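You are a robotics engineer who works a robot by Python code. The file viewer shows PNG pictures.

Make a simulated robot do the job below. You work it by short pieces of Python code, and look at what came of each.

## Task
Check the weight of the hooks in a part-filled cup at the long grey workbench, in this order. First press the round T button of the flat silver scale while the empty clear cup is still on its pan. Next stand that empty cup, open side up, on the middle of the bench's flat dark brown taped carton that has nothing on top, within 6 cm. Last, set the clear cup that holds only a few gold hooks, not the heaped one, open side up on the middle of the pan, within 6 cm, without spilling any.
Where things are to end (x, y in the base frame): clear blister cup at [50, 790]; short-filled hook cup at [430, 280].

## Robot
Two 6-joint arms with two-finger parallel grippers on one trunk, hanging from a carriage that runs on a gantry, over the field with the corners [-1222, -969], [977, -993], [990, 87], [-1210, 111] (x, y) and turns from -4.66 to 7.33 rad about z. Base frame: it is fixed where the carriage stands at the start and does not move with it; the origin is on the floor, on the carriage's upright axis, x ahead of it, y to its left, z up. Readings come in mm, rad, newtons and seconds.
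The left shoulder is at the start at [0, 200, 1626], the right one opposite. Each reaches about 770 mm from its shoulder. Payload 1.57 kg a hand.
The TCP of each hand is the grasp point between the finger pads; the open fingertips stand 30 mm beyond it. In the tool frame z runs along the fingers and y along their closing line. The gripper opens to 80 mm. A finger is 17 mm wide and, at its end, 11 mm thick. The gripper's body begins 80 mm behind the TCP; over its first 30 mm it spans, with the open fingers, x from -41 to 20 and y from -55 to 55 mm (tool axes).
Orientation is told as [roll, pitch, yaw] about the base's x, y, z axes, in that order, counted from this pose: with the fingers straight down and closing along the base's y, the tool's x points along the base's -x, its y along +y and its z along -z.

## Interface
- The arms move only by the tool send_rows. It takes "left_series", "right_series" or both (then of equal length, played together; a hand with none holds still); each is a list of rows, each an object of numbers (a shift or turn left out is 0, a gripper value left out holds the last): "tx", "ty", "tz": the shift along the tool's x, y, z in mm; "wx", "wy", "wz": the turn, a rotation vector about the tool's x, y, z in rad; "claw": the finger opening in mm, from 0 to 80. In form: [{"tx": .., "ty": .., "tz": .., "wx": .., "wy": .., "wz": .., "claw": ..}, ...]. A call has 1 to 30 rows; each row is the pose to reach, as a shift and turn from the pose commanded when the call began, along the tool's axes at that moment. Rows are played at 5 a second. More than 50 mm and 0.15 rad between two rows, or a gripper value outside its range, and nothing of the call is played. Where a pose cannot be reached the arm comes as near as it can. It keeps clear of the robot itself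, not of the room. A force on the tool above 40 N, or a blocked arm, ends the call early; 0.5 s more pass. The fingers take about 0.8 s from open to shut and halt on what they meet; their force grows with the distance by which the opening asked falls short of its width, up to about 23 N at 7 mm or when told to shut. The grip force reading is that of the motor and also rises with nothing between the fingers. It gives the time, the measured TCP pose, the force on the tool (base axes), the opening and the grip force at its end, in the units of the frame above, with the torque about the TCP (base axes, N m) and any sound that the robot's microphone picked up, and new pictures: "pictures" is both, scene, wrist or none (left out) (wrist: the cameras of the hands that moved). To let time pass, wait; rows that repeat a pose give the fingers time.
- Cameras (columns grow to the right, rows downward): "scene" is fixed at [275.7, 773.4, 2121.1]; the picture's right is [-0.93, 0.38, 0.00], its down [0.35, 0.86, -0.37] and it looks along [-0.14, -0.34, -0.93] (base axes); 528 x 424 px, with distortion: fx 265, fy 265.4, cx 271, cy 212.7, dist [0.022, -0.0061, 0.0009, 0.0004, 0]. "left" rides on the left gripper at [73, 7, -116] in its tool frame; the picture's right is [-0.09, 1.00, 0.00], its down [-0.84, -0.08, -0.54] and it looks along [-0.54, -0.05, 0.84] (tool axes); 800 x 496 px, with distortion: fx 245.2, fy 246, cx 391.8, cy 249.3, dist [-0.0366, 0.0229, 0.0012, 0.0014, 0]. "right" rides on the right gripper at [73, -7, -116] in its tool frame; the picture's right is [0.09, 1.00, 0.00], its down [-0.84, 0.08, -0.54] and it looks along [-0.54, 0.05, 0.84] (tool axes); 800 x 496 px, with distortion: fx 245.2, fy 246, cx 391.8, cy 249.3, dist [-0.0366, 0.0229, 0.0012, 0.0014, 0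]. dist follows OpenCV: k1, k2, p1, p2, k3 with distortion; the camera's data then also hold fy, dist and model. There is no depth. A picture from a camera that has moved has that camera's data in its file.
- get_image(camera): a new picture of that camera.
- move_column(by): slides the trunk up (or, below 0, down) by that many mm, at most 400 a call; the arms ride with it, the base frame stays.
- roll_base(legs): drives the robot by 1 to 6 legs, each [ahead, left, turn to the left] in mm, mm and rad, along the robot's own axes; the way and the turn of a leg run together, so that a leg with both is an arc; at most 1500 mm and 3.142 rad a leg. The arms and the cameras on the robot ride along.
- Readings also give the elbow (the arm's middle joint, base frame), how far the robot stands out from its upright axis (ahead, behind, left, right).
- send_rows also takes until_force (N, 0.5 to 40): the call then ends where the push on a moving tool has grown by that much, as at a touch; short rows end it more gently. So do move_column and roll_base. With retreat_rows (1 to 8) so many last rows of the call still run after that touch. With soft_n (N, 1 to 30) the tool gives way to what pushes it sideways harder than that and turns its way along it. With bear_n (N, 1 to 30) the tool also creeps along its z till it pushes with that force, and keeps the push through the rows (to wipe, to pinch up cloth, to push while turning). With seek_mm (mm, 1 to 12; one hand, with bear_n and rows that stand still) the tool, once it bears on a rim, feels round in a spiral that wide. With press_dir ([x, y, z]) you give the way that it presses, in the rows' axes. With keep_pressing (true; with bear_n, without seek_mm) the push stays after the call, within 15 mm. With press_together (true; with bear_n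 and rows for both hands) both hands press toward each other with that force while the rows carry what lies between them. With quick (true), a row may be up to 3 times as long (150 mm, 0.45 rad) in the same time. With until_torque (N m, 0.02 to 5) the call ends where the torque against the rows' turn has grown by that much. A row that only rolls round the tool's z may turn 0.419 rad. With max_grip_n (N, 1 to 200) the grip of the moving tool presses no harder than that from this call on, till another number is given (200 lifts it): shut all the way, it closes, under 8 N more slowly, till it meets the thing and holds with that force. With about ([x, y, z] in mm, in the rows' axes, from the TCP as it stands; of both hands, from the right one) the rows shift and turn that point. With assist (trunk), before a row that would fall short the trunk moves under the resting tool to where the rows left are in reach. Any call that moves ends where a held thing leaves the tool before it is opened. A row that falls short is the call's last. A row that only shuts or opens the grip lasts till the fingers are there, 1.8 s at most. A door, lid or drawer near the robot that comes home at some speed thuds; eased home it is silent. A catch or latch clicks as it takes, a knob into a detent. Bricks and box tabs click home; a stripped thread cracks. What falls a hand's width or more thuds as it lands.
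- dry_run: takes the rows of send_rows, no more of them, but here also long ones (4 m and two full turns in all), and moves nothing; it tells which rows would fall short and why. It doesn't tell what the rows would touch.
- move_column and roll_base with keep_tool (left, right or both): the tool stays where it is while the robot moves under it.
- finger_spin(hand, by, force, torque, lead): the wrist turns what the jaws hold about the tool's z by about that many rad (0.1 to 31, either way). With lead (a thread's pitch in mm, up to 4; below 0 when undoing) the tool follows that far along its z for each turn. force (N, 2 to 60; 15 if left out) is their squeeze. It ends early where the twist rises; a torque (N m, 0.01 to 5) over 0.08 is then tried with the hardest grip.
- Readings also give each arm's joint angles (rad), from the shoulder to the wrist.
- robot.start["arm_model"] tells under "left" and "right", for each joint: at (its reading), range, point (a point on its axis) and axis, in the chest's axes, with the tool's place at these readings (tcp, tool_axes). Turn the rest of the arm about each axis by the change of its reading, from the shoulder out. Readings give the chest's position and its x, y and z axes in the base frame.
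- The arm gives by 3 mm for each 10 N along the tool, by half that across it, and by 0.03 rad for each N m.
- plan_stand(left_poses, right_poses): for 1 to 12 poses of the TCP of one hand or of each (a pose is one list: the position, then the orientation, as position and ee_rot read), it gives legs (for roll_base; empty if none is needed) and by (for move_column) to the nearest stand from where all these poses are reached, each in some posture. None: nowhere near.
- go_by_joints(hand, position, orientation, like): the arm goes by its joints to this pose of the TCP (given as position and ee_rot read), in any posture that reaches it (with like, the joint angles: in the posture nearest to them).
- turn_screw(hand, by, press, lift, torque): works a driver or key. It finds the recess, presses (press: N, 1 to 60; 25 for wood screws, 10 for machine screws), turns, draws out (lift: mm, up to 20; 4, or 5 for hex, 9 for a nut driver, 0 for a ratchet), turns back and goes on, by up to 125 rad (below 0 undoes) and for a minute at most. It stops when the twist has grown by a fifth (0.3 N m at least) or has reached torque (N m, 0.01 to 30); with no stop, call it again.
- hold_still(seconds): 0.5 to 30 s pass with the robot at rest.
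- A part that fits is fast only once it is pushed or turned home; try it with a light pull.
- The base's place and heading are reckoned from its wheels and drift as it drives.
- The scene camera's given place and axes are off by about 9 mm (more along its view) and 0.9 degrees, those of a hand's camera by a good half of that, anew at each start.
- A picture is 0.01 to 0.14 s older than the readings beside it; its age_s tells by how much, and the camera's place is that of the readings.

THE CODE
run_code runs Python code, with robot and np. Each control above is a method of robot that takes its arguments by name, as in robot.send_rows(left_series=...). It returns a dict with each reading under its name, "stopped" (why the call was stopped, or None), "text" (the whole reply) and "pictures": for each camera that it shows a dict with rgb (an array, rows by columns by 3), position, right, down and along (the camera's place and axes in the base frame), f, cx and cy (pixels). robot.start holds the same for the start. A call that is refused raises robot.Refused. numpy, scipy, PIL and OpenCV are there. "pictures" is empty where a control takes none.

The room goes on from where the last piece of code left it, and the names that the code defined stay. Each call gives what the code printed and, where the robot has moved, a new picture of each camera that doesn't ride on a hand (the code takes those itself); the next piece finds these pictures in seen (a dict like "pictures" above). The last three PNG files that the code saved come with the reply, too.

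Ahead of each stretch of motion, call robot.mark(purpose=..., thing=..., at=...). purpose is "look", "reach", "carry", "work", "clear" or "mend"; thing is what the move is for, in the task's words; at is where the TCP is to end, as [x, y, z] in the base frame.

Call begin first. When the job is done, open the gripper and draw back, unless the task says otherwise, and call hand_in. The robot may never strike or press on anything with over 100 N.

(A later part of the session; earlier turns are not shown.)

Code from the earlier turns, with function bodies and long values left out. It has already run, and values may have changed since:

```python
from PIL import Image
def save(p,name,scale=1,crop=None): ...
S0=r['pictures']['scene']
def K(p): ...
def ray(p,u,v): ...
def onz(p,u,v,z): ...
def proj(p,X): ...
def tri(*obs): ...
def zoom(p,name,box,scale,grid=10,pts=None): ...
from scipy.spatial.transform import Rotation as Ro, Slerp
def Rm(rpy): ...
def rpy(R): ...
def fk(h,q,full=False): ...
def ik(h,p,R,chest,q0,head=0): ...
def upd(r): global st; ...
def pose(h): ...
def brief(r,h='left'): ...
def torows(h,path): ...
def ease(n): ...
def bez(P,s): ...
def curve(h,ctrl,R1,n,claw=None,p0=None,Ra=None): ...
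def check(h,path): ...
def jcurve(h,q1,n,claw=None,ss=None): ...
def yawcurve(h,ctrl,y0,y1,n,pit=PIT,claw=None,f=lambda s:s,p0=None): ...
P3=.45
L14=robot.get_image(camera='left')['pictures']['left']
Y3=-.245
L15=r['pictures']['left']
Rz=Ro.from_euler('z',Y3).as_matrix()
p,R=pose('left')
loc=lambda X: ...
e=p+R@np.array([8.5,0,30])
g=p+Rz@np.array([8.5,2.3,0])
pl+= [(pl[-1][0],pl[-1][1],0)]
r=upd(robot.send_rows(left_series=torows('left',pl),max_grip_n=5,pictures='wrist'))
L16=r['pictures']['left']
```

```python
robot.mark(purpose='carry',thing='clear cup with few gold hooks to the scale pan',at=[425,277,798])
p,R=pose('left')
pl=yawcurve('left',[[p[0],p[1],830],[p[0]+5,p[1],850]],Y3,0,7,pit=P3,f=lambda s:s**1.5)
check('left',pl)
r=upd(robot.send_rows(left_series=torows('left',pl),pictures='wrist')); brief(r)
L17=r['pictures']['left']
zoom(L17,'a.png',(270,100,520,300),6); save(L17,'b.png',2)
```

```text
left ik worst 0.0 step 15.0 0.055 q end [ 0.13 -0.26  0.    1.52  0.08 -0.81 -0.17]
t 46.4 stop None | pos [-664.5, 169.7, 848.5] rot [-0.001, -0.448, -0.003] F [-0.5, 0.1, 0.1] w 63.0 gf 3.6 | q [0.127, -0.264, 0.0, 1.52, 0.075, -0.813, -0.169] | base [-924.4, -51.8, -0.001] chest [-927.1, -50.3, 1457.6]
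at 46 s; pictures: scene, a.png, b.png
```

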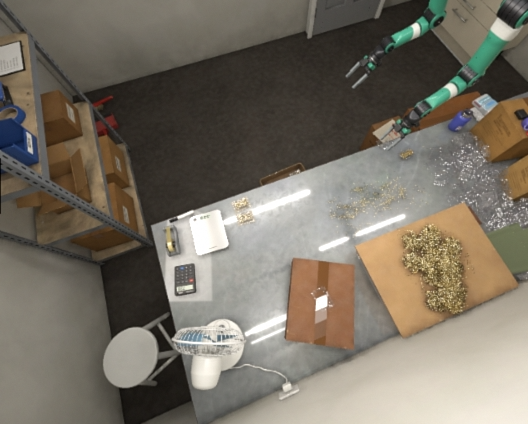

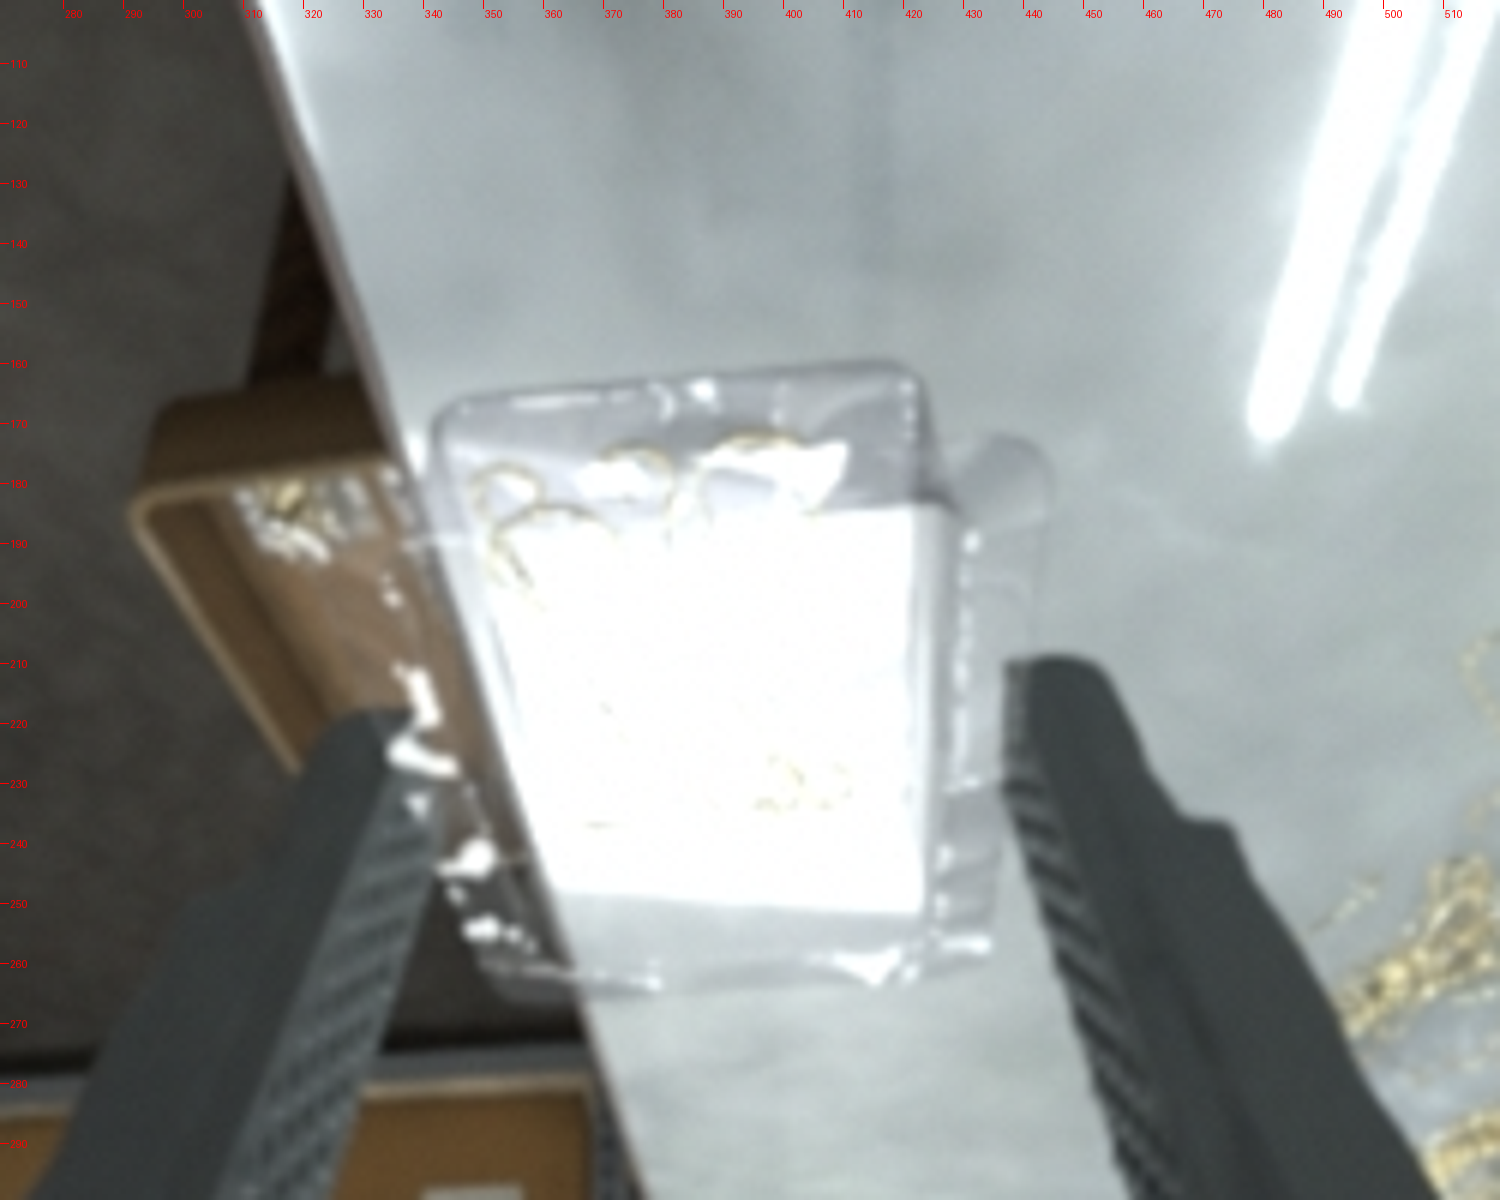

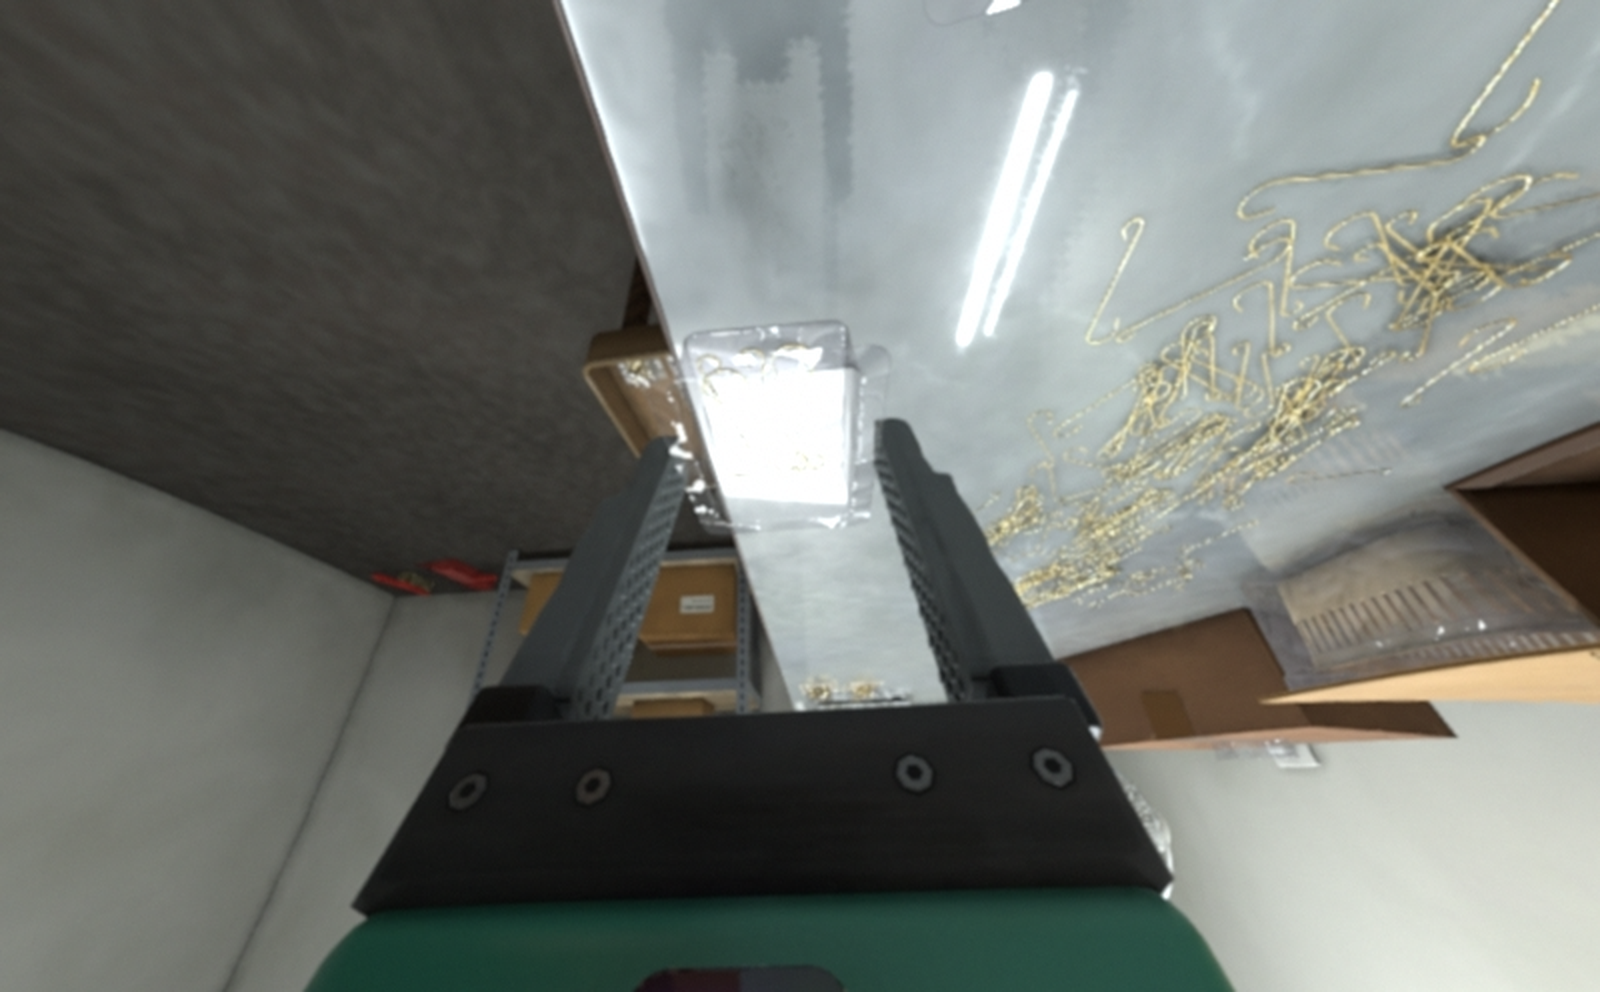

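```python
robot.mark(purpose='carry',thing='clear cup with few gold hooks to the scale pan',at=[425,277,798])
r=upd(robot.roll_base(legs=[[1087,107,0]])); brief(r)
L18=robot.get_image(camera='left')['pictures']['left']
zoom(L18,'a.png',(270,100,520,300),6); save(L18,'b.png',2)
```

```text
t 52.0 stop None | pos [415.3, 279.2, 848.6] rot [-0.001, -0.448, -0.005] F [0.1, 0.0, -0.3] w 63.0 gf 3.6 | q [0.126, -0.264, 0.0, 1.524, 0.075, -0.815, -0.168] | base [151.6, 60.1, -0.002] chest [150.6, 58.4, 1456.5]
at 52 s; pictures: scene, a.png, b.png
```

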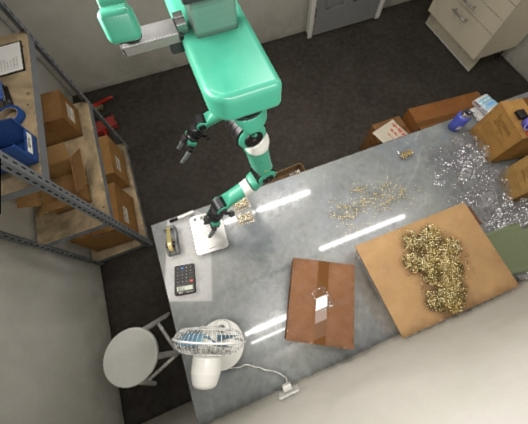

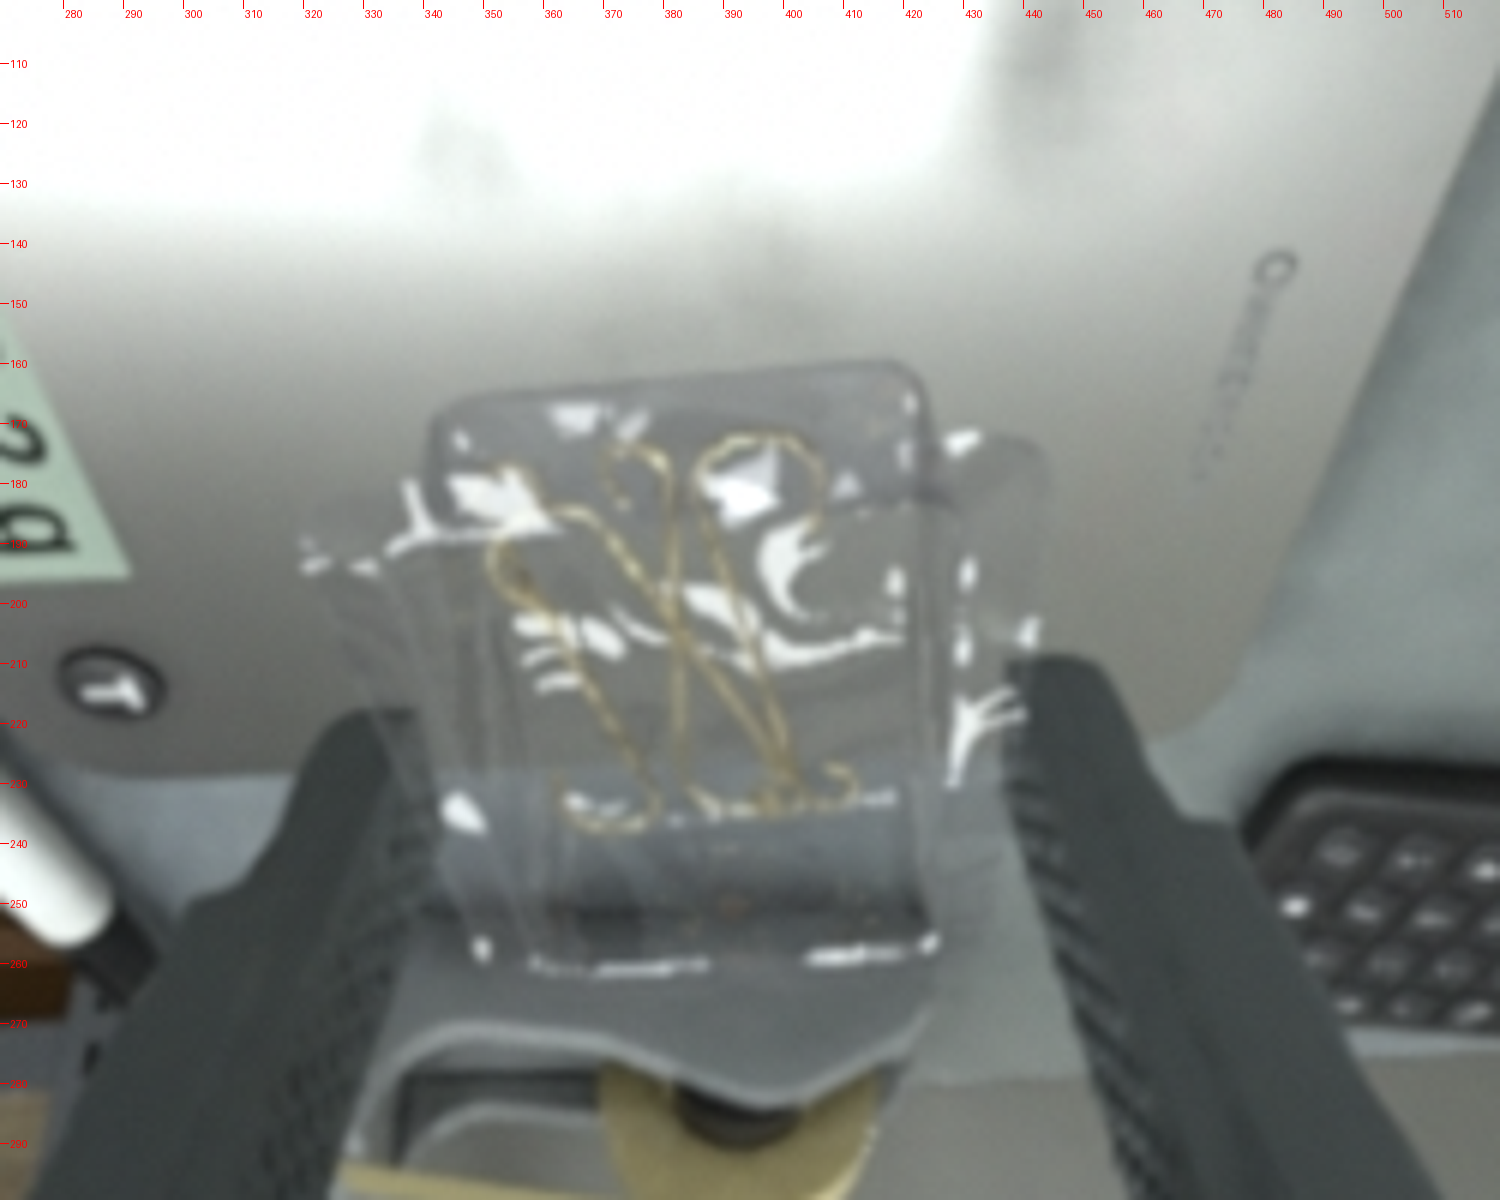

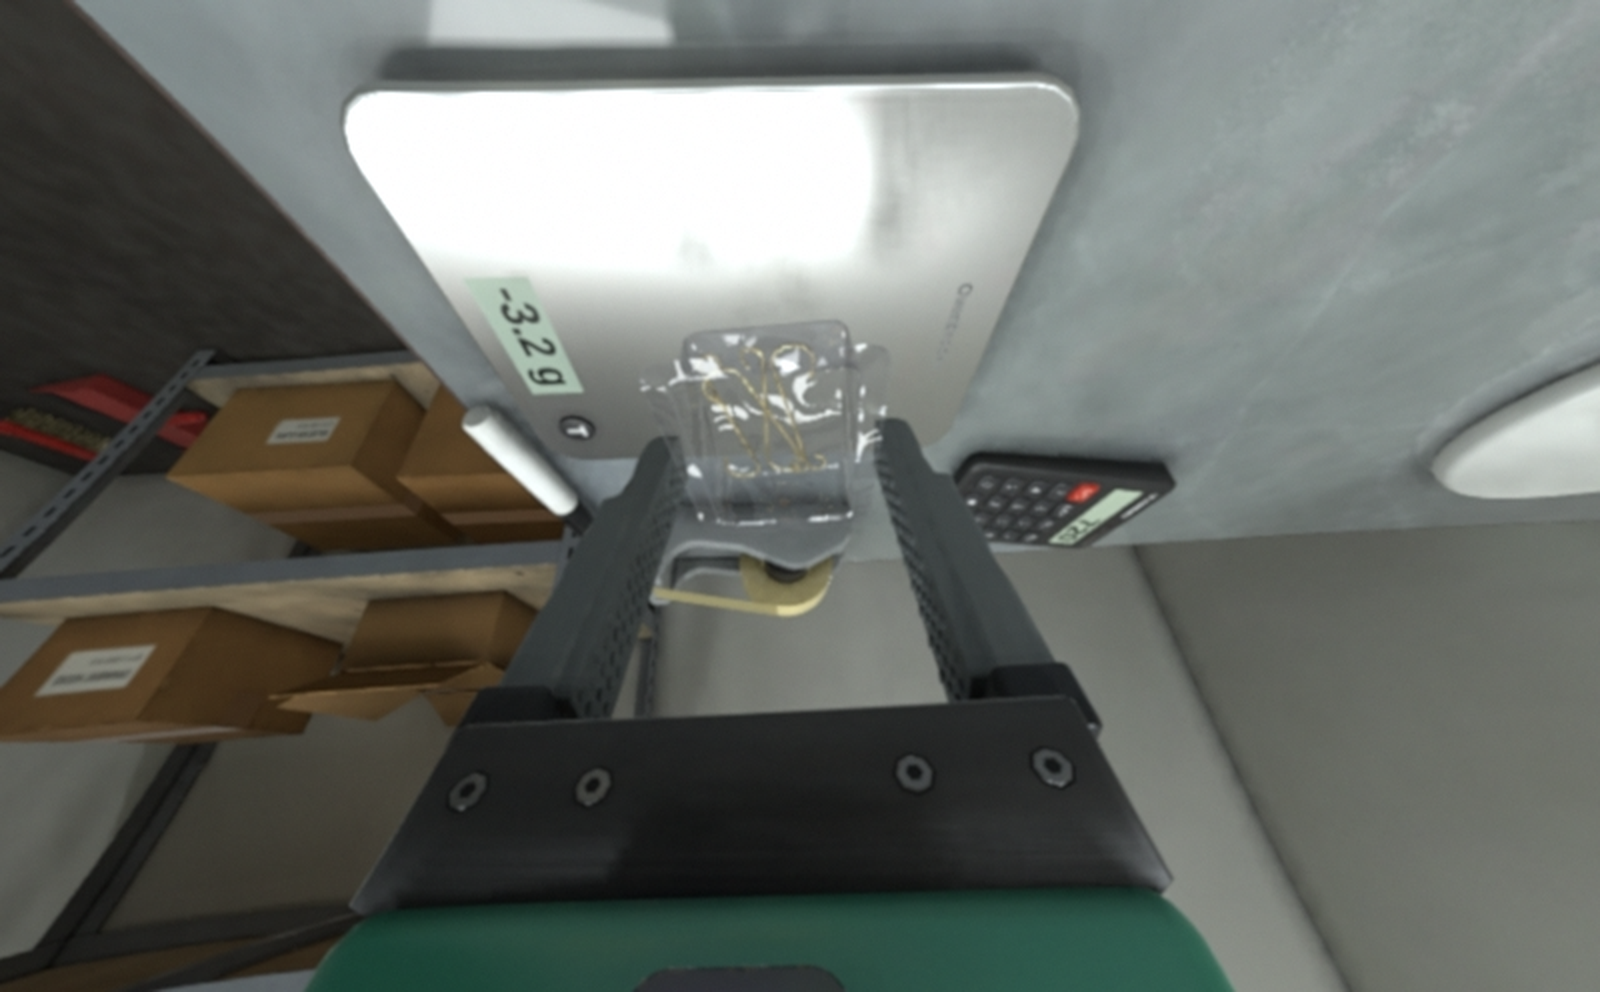

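```python
b=onz(L18,288.3,215,760.6); dr=b-np.array([479.7,170.1,760.6]); print(b,dr)
dr=np.clip(dr,-15,15)
T=np.array([432-7+dr[0],276+dr[1],798.5])
robot.mark(purpose='carry',thing='clear cup with few gold hooks to the scale pan',at=[round(float(a)) for a in T])
R=Rm([0,-P3,0])
pl=curve('left',[[T[0],T[1],830],[T[0],T[1],808]],R,4)
check('left',pl)
r=upd(robot.send_rows(left_series=torows('left',pl))); brief(r)
pl=[(np.array([T[0],T[1],z]),R,None) for z in (805,803,801.5,800,798.5,797,795.5,794,792.5)]
r=upd(robot.send_rows(left_series=torows('left',pl),until_force=1.8,pictures='wrist')); brief(r)
L19=r['pictures']['left']; save(L19,'a.png',2)
```

```text
[480.28 171.08 760.6 ] [0.58 0.98 0.  ]
left ik worst 0.0 step 13.4 0.002 q end [ 0.11 -0.15  0.    1.23  0.08 -0.63 -0.16]
t 53.3 stop None | pos [425.6, 278.3, 807.8] rot [0.0, -0.451, -0.004] F [0.5, 0.1, 0.0] w 63.0 gf 4.0 | q [0.113, -0.154, 0.0, 1.227, 0.086, -0.628, -0.175] | base [151.9, 60.2, -0.002] chest [151.0, 58.5, 1456.5]
t 55.6 stop stopped in row 9 (left hand): the force on the tool changed by as much as was asked; the commanded pose now lies on the row's line, as far along as the tool got | pos [425.9, 275.3, 795.8] rot [-0.001, -0.448, 0.004] F [0.6, -0.6, 0.1] w 63.0 gf 3.9 | q [0.098, -0.124, 0.0, 1.134, 0.073, -0.564, -0.145] | base [151.9, 60.2, -0.002] chest [151.0, 58.5, 1456.4]
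at 56 s; pictures: scene, a.png
```

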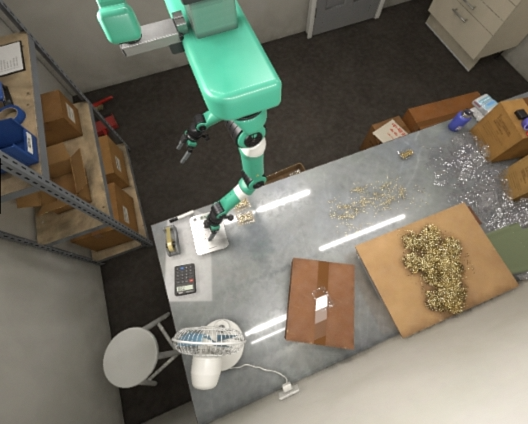

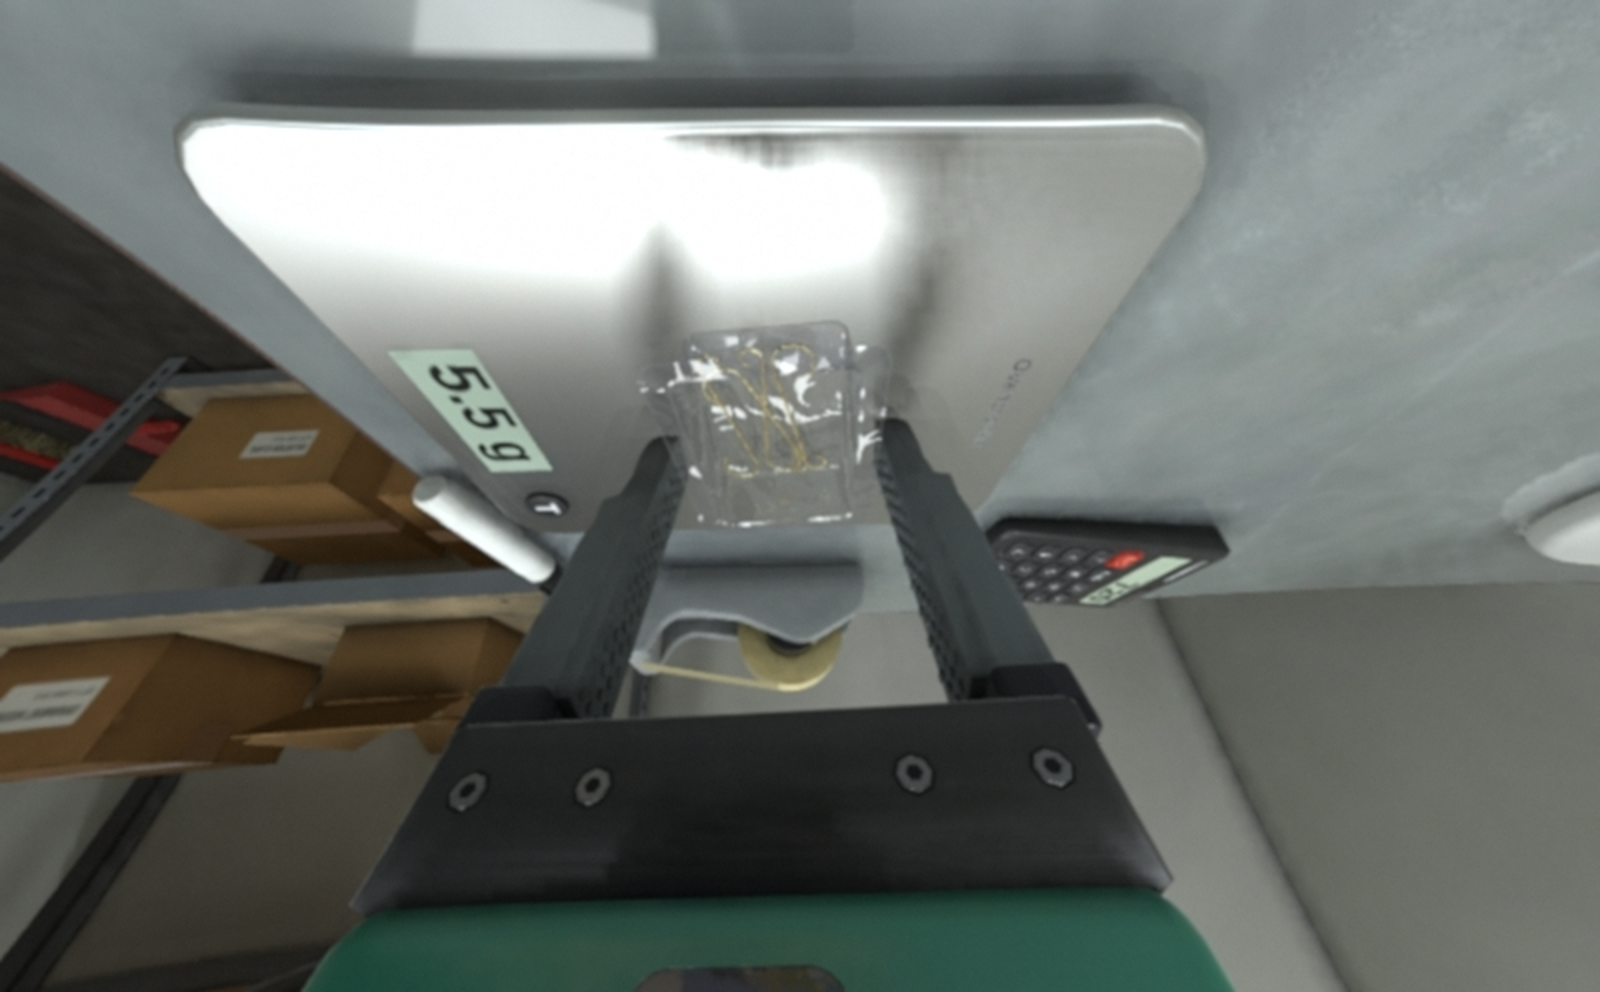

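```python
p,R=pose('left')
robot.mark(purpose='clear',thing='clear cup with few gold hooks on the pan',at=[350,276,895])
pl=[(p,R,80)]+curve('left',[[p[0]-5,p[1],845],[385,p[1],875],[350,p[1],895]],Rm([0,-.55,0]),8,claw=80)
check('left',pl)
r=upd(robot.send_rows(left_series=torows('left',pl),pictures='wrist')); brief(r)
L20=r['pictures']['left']; save(L20,'a.png',2); zoom(L20,'b.png',(270,120,480,250),7)
```

```text
left ik worst 0.0 step 21.7 0.017 q end [ 0.21 -0.57  0.    1.86  0.16 -0.76 -0.29]
t 58.4 stop None | pos [348.7, 276.2, 894.5] rot [0.0, -0.547, 0.004] F [0.2, -0.1, -0.5] w 79.9 gf 0.0 | q [0.204, -0.569, 0.0, 1.861, 0.148, -0.757, -0.278] | base [151.9, 60.1, -0.002] chest [151.0, 58.5, 1456.5]
at 58 s; pictures: scene, a.png, b.png
```

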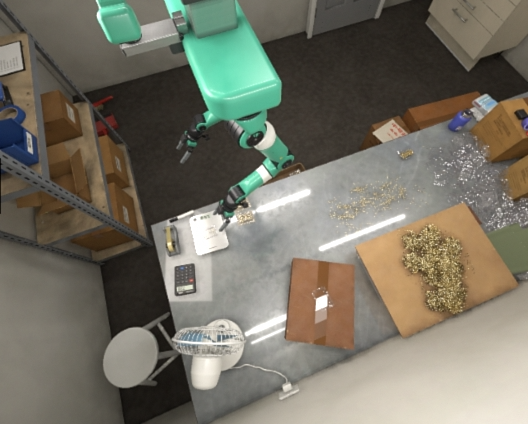

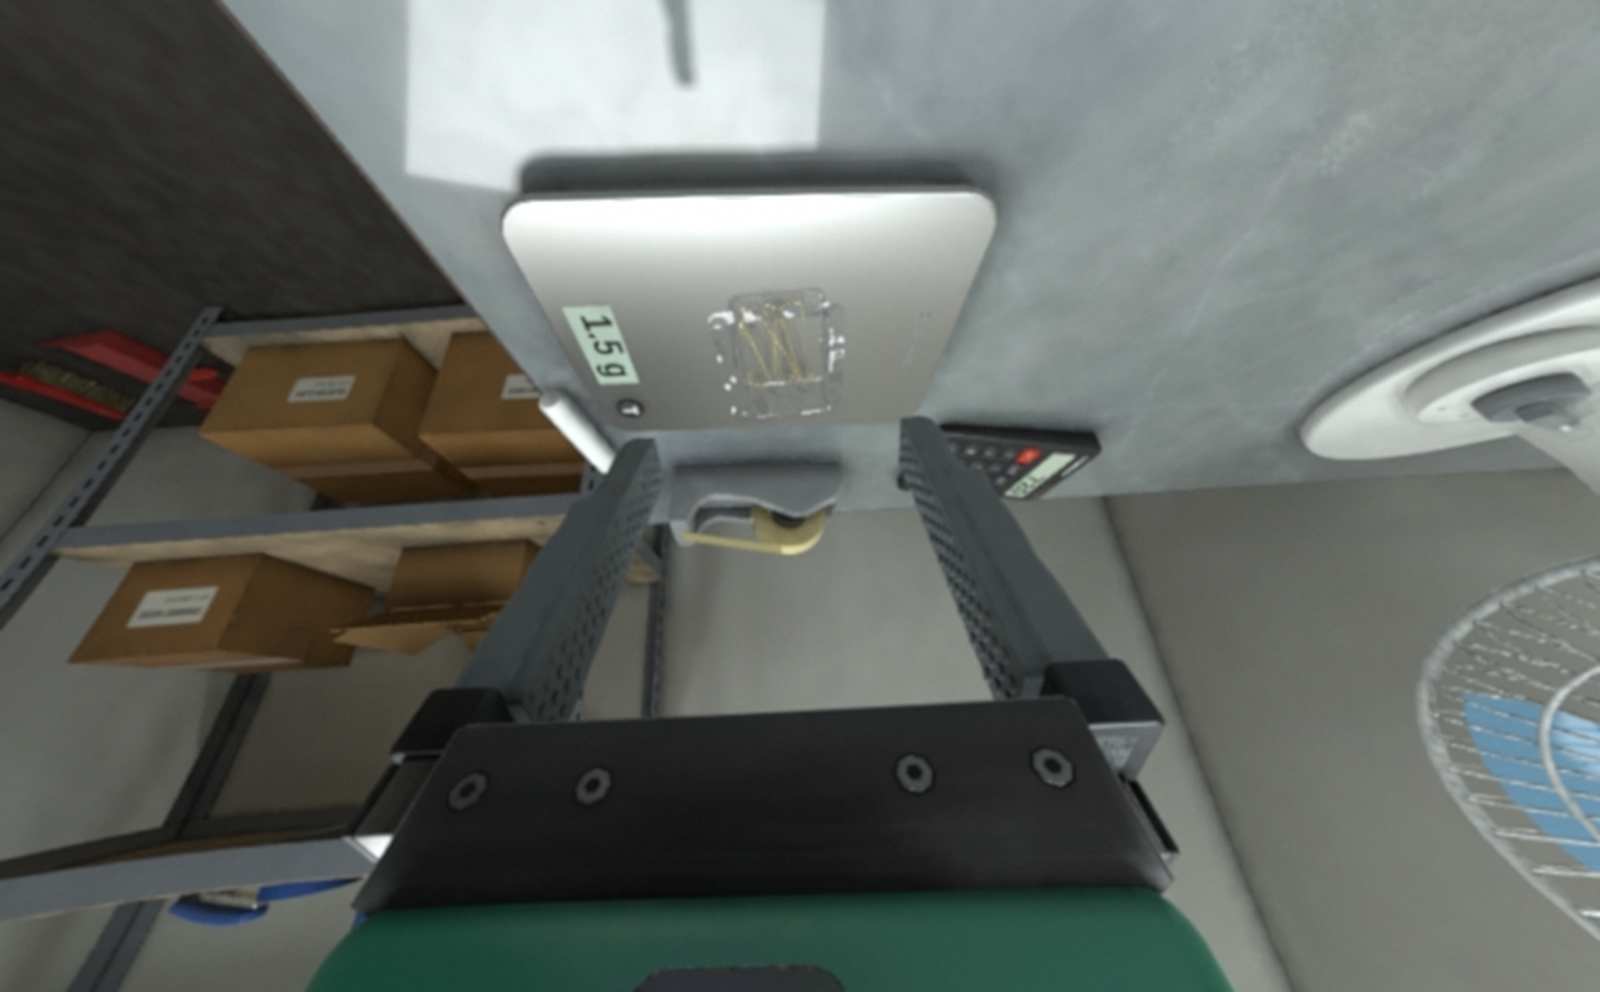

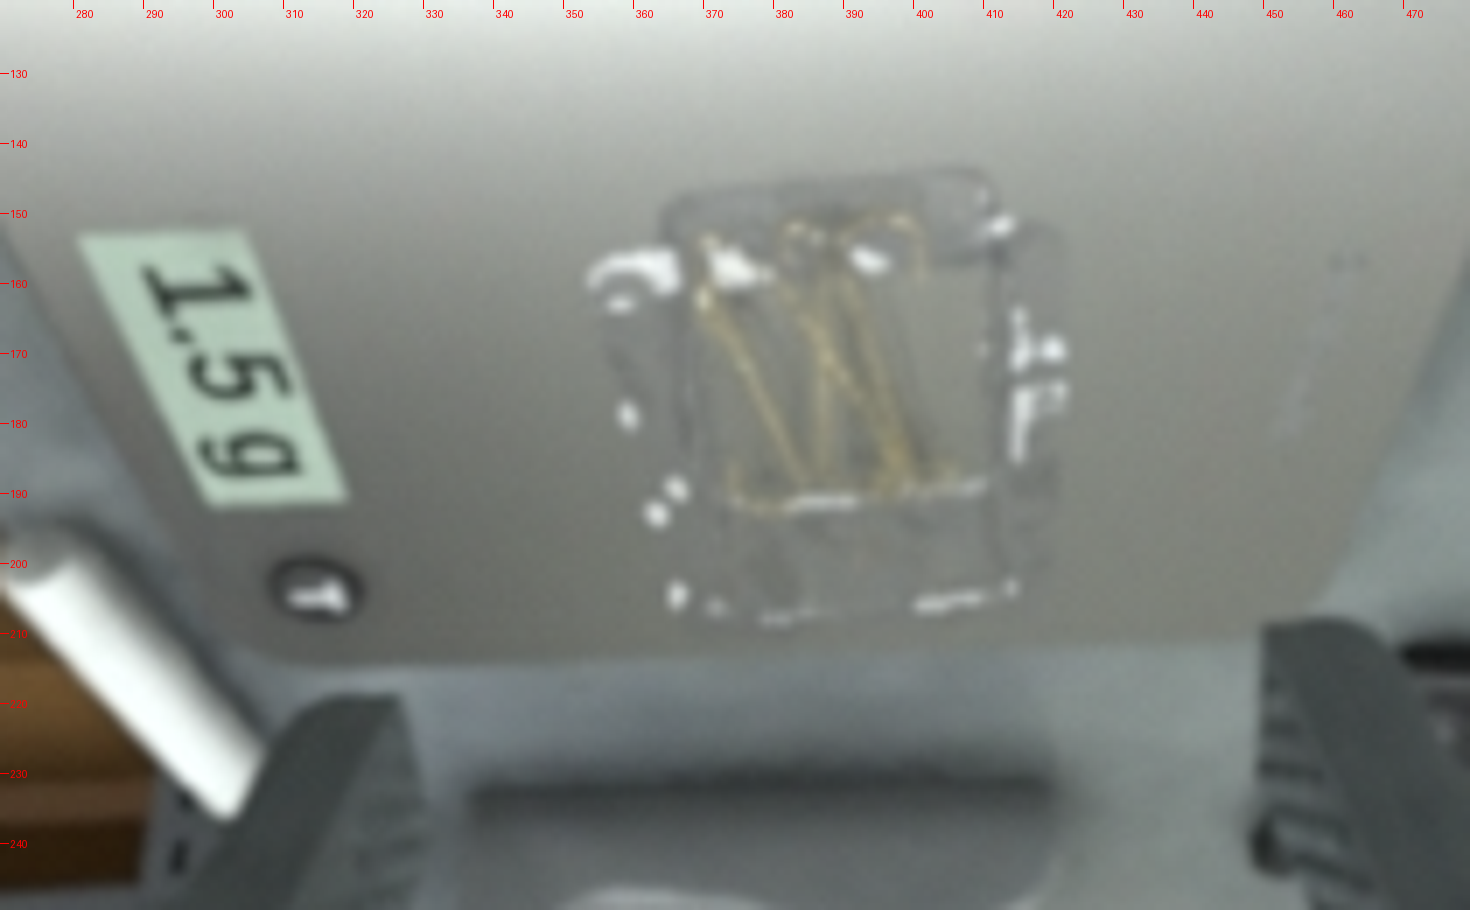

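```python
print('hook cup',np.mean([onz(L20,u,v,758) for u,v in [(364,148),(412,142.5),(411,189),(372,193)]],0))
Sf=robot.get_image(camera='scene')['pictures']['scene']
im=np.hstack([S0['rgb'][110:424,130:528],Sf['rgb'][110:424,130:528]])
Image.fromarray(im).resize((im.shape[1]*2,im.shape[0]*2),Image.LANCZOS).save('a.png')
zoom(Sf,'b.png',(270,240,380,360),8)
```

```text
hook cup [434.88 271.94 758.  ]
at 58 s; pictures: a.png, b.png
```

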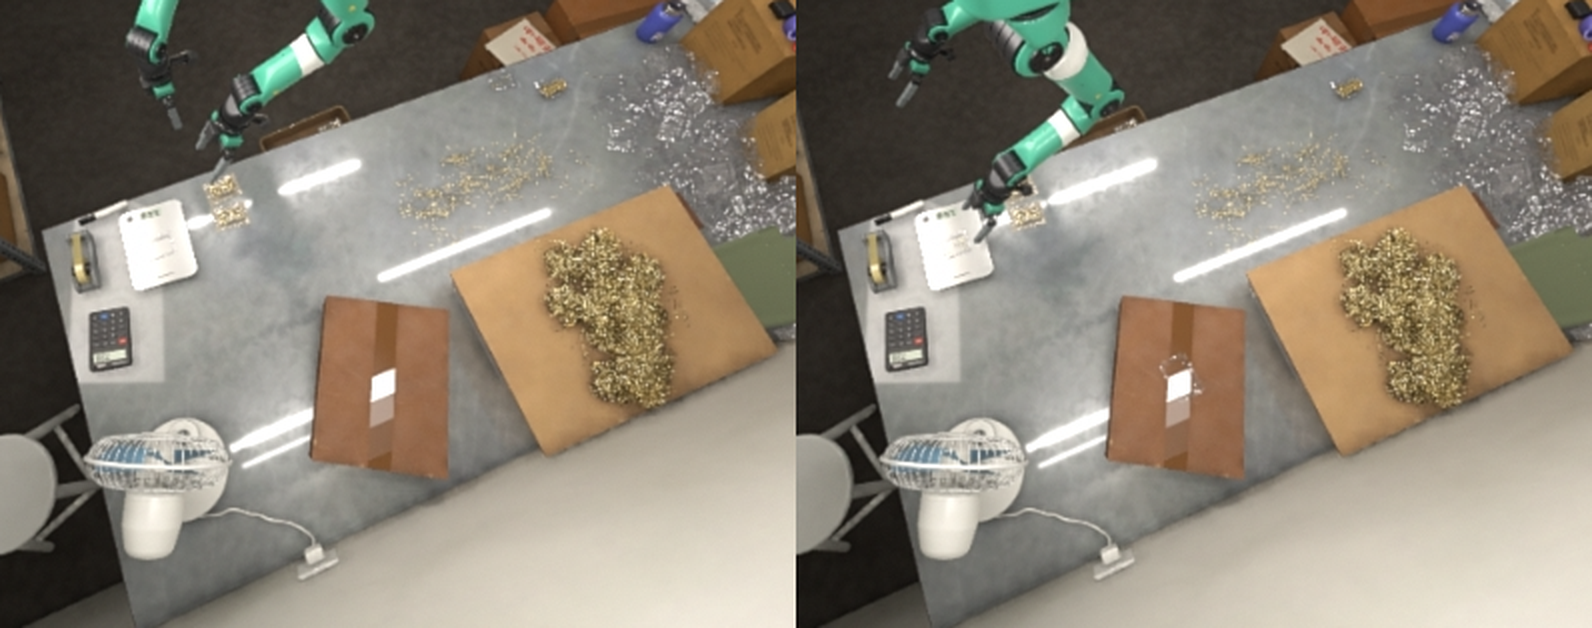

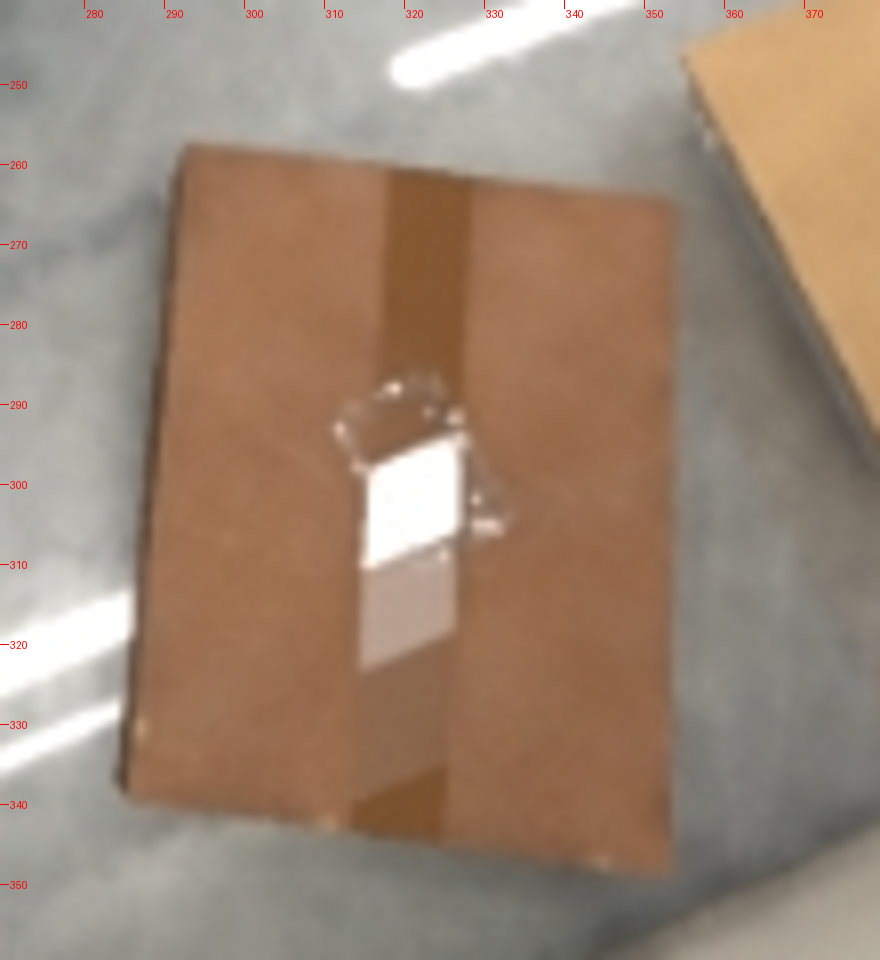

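Request:
hand_in()

```text
Handed in.
```

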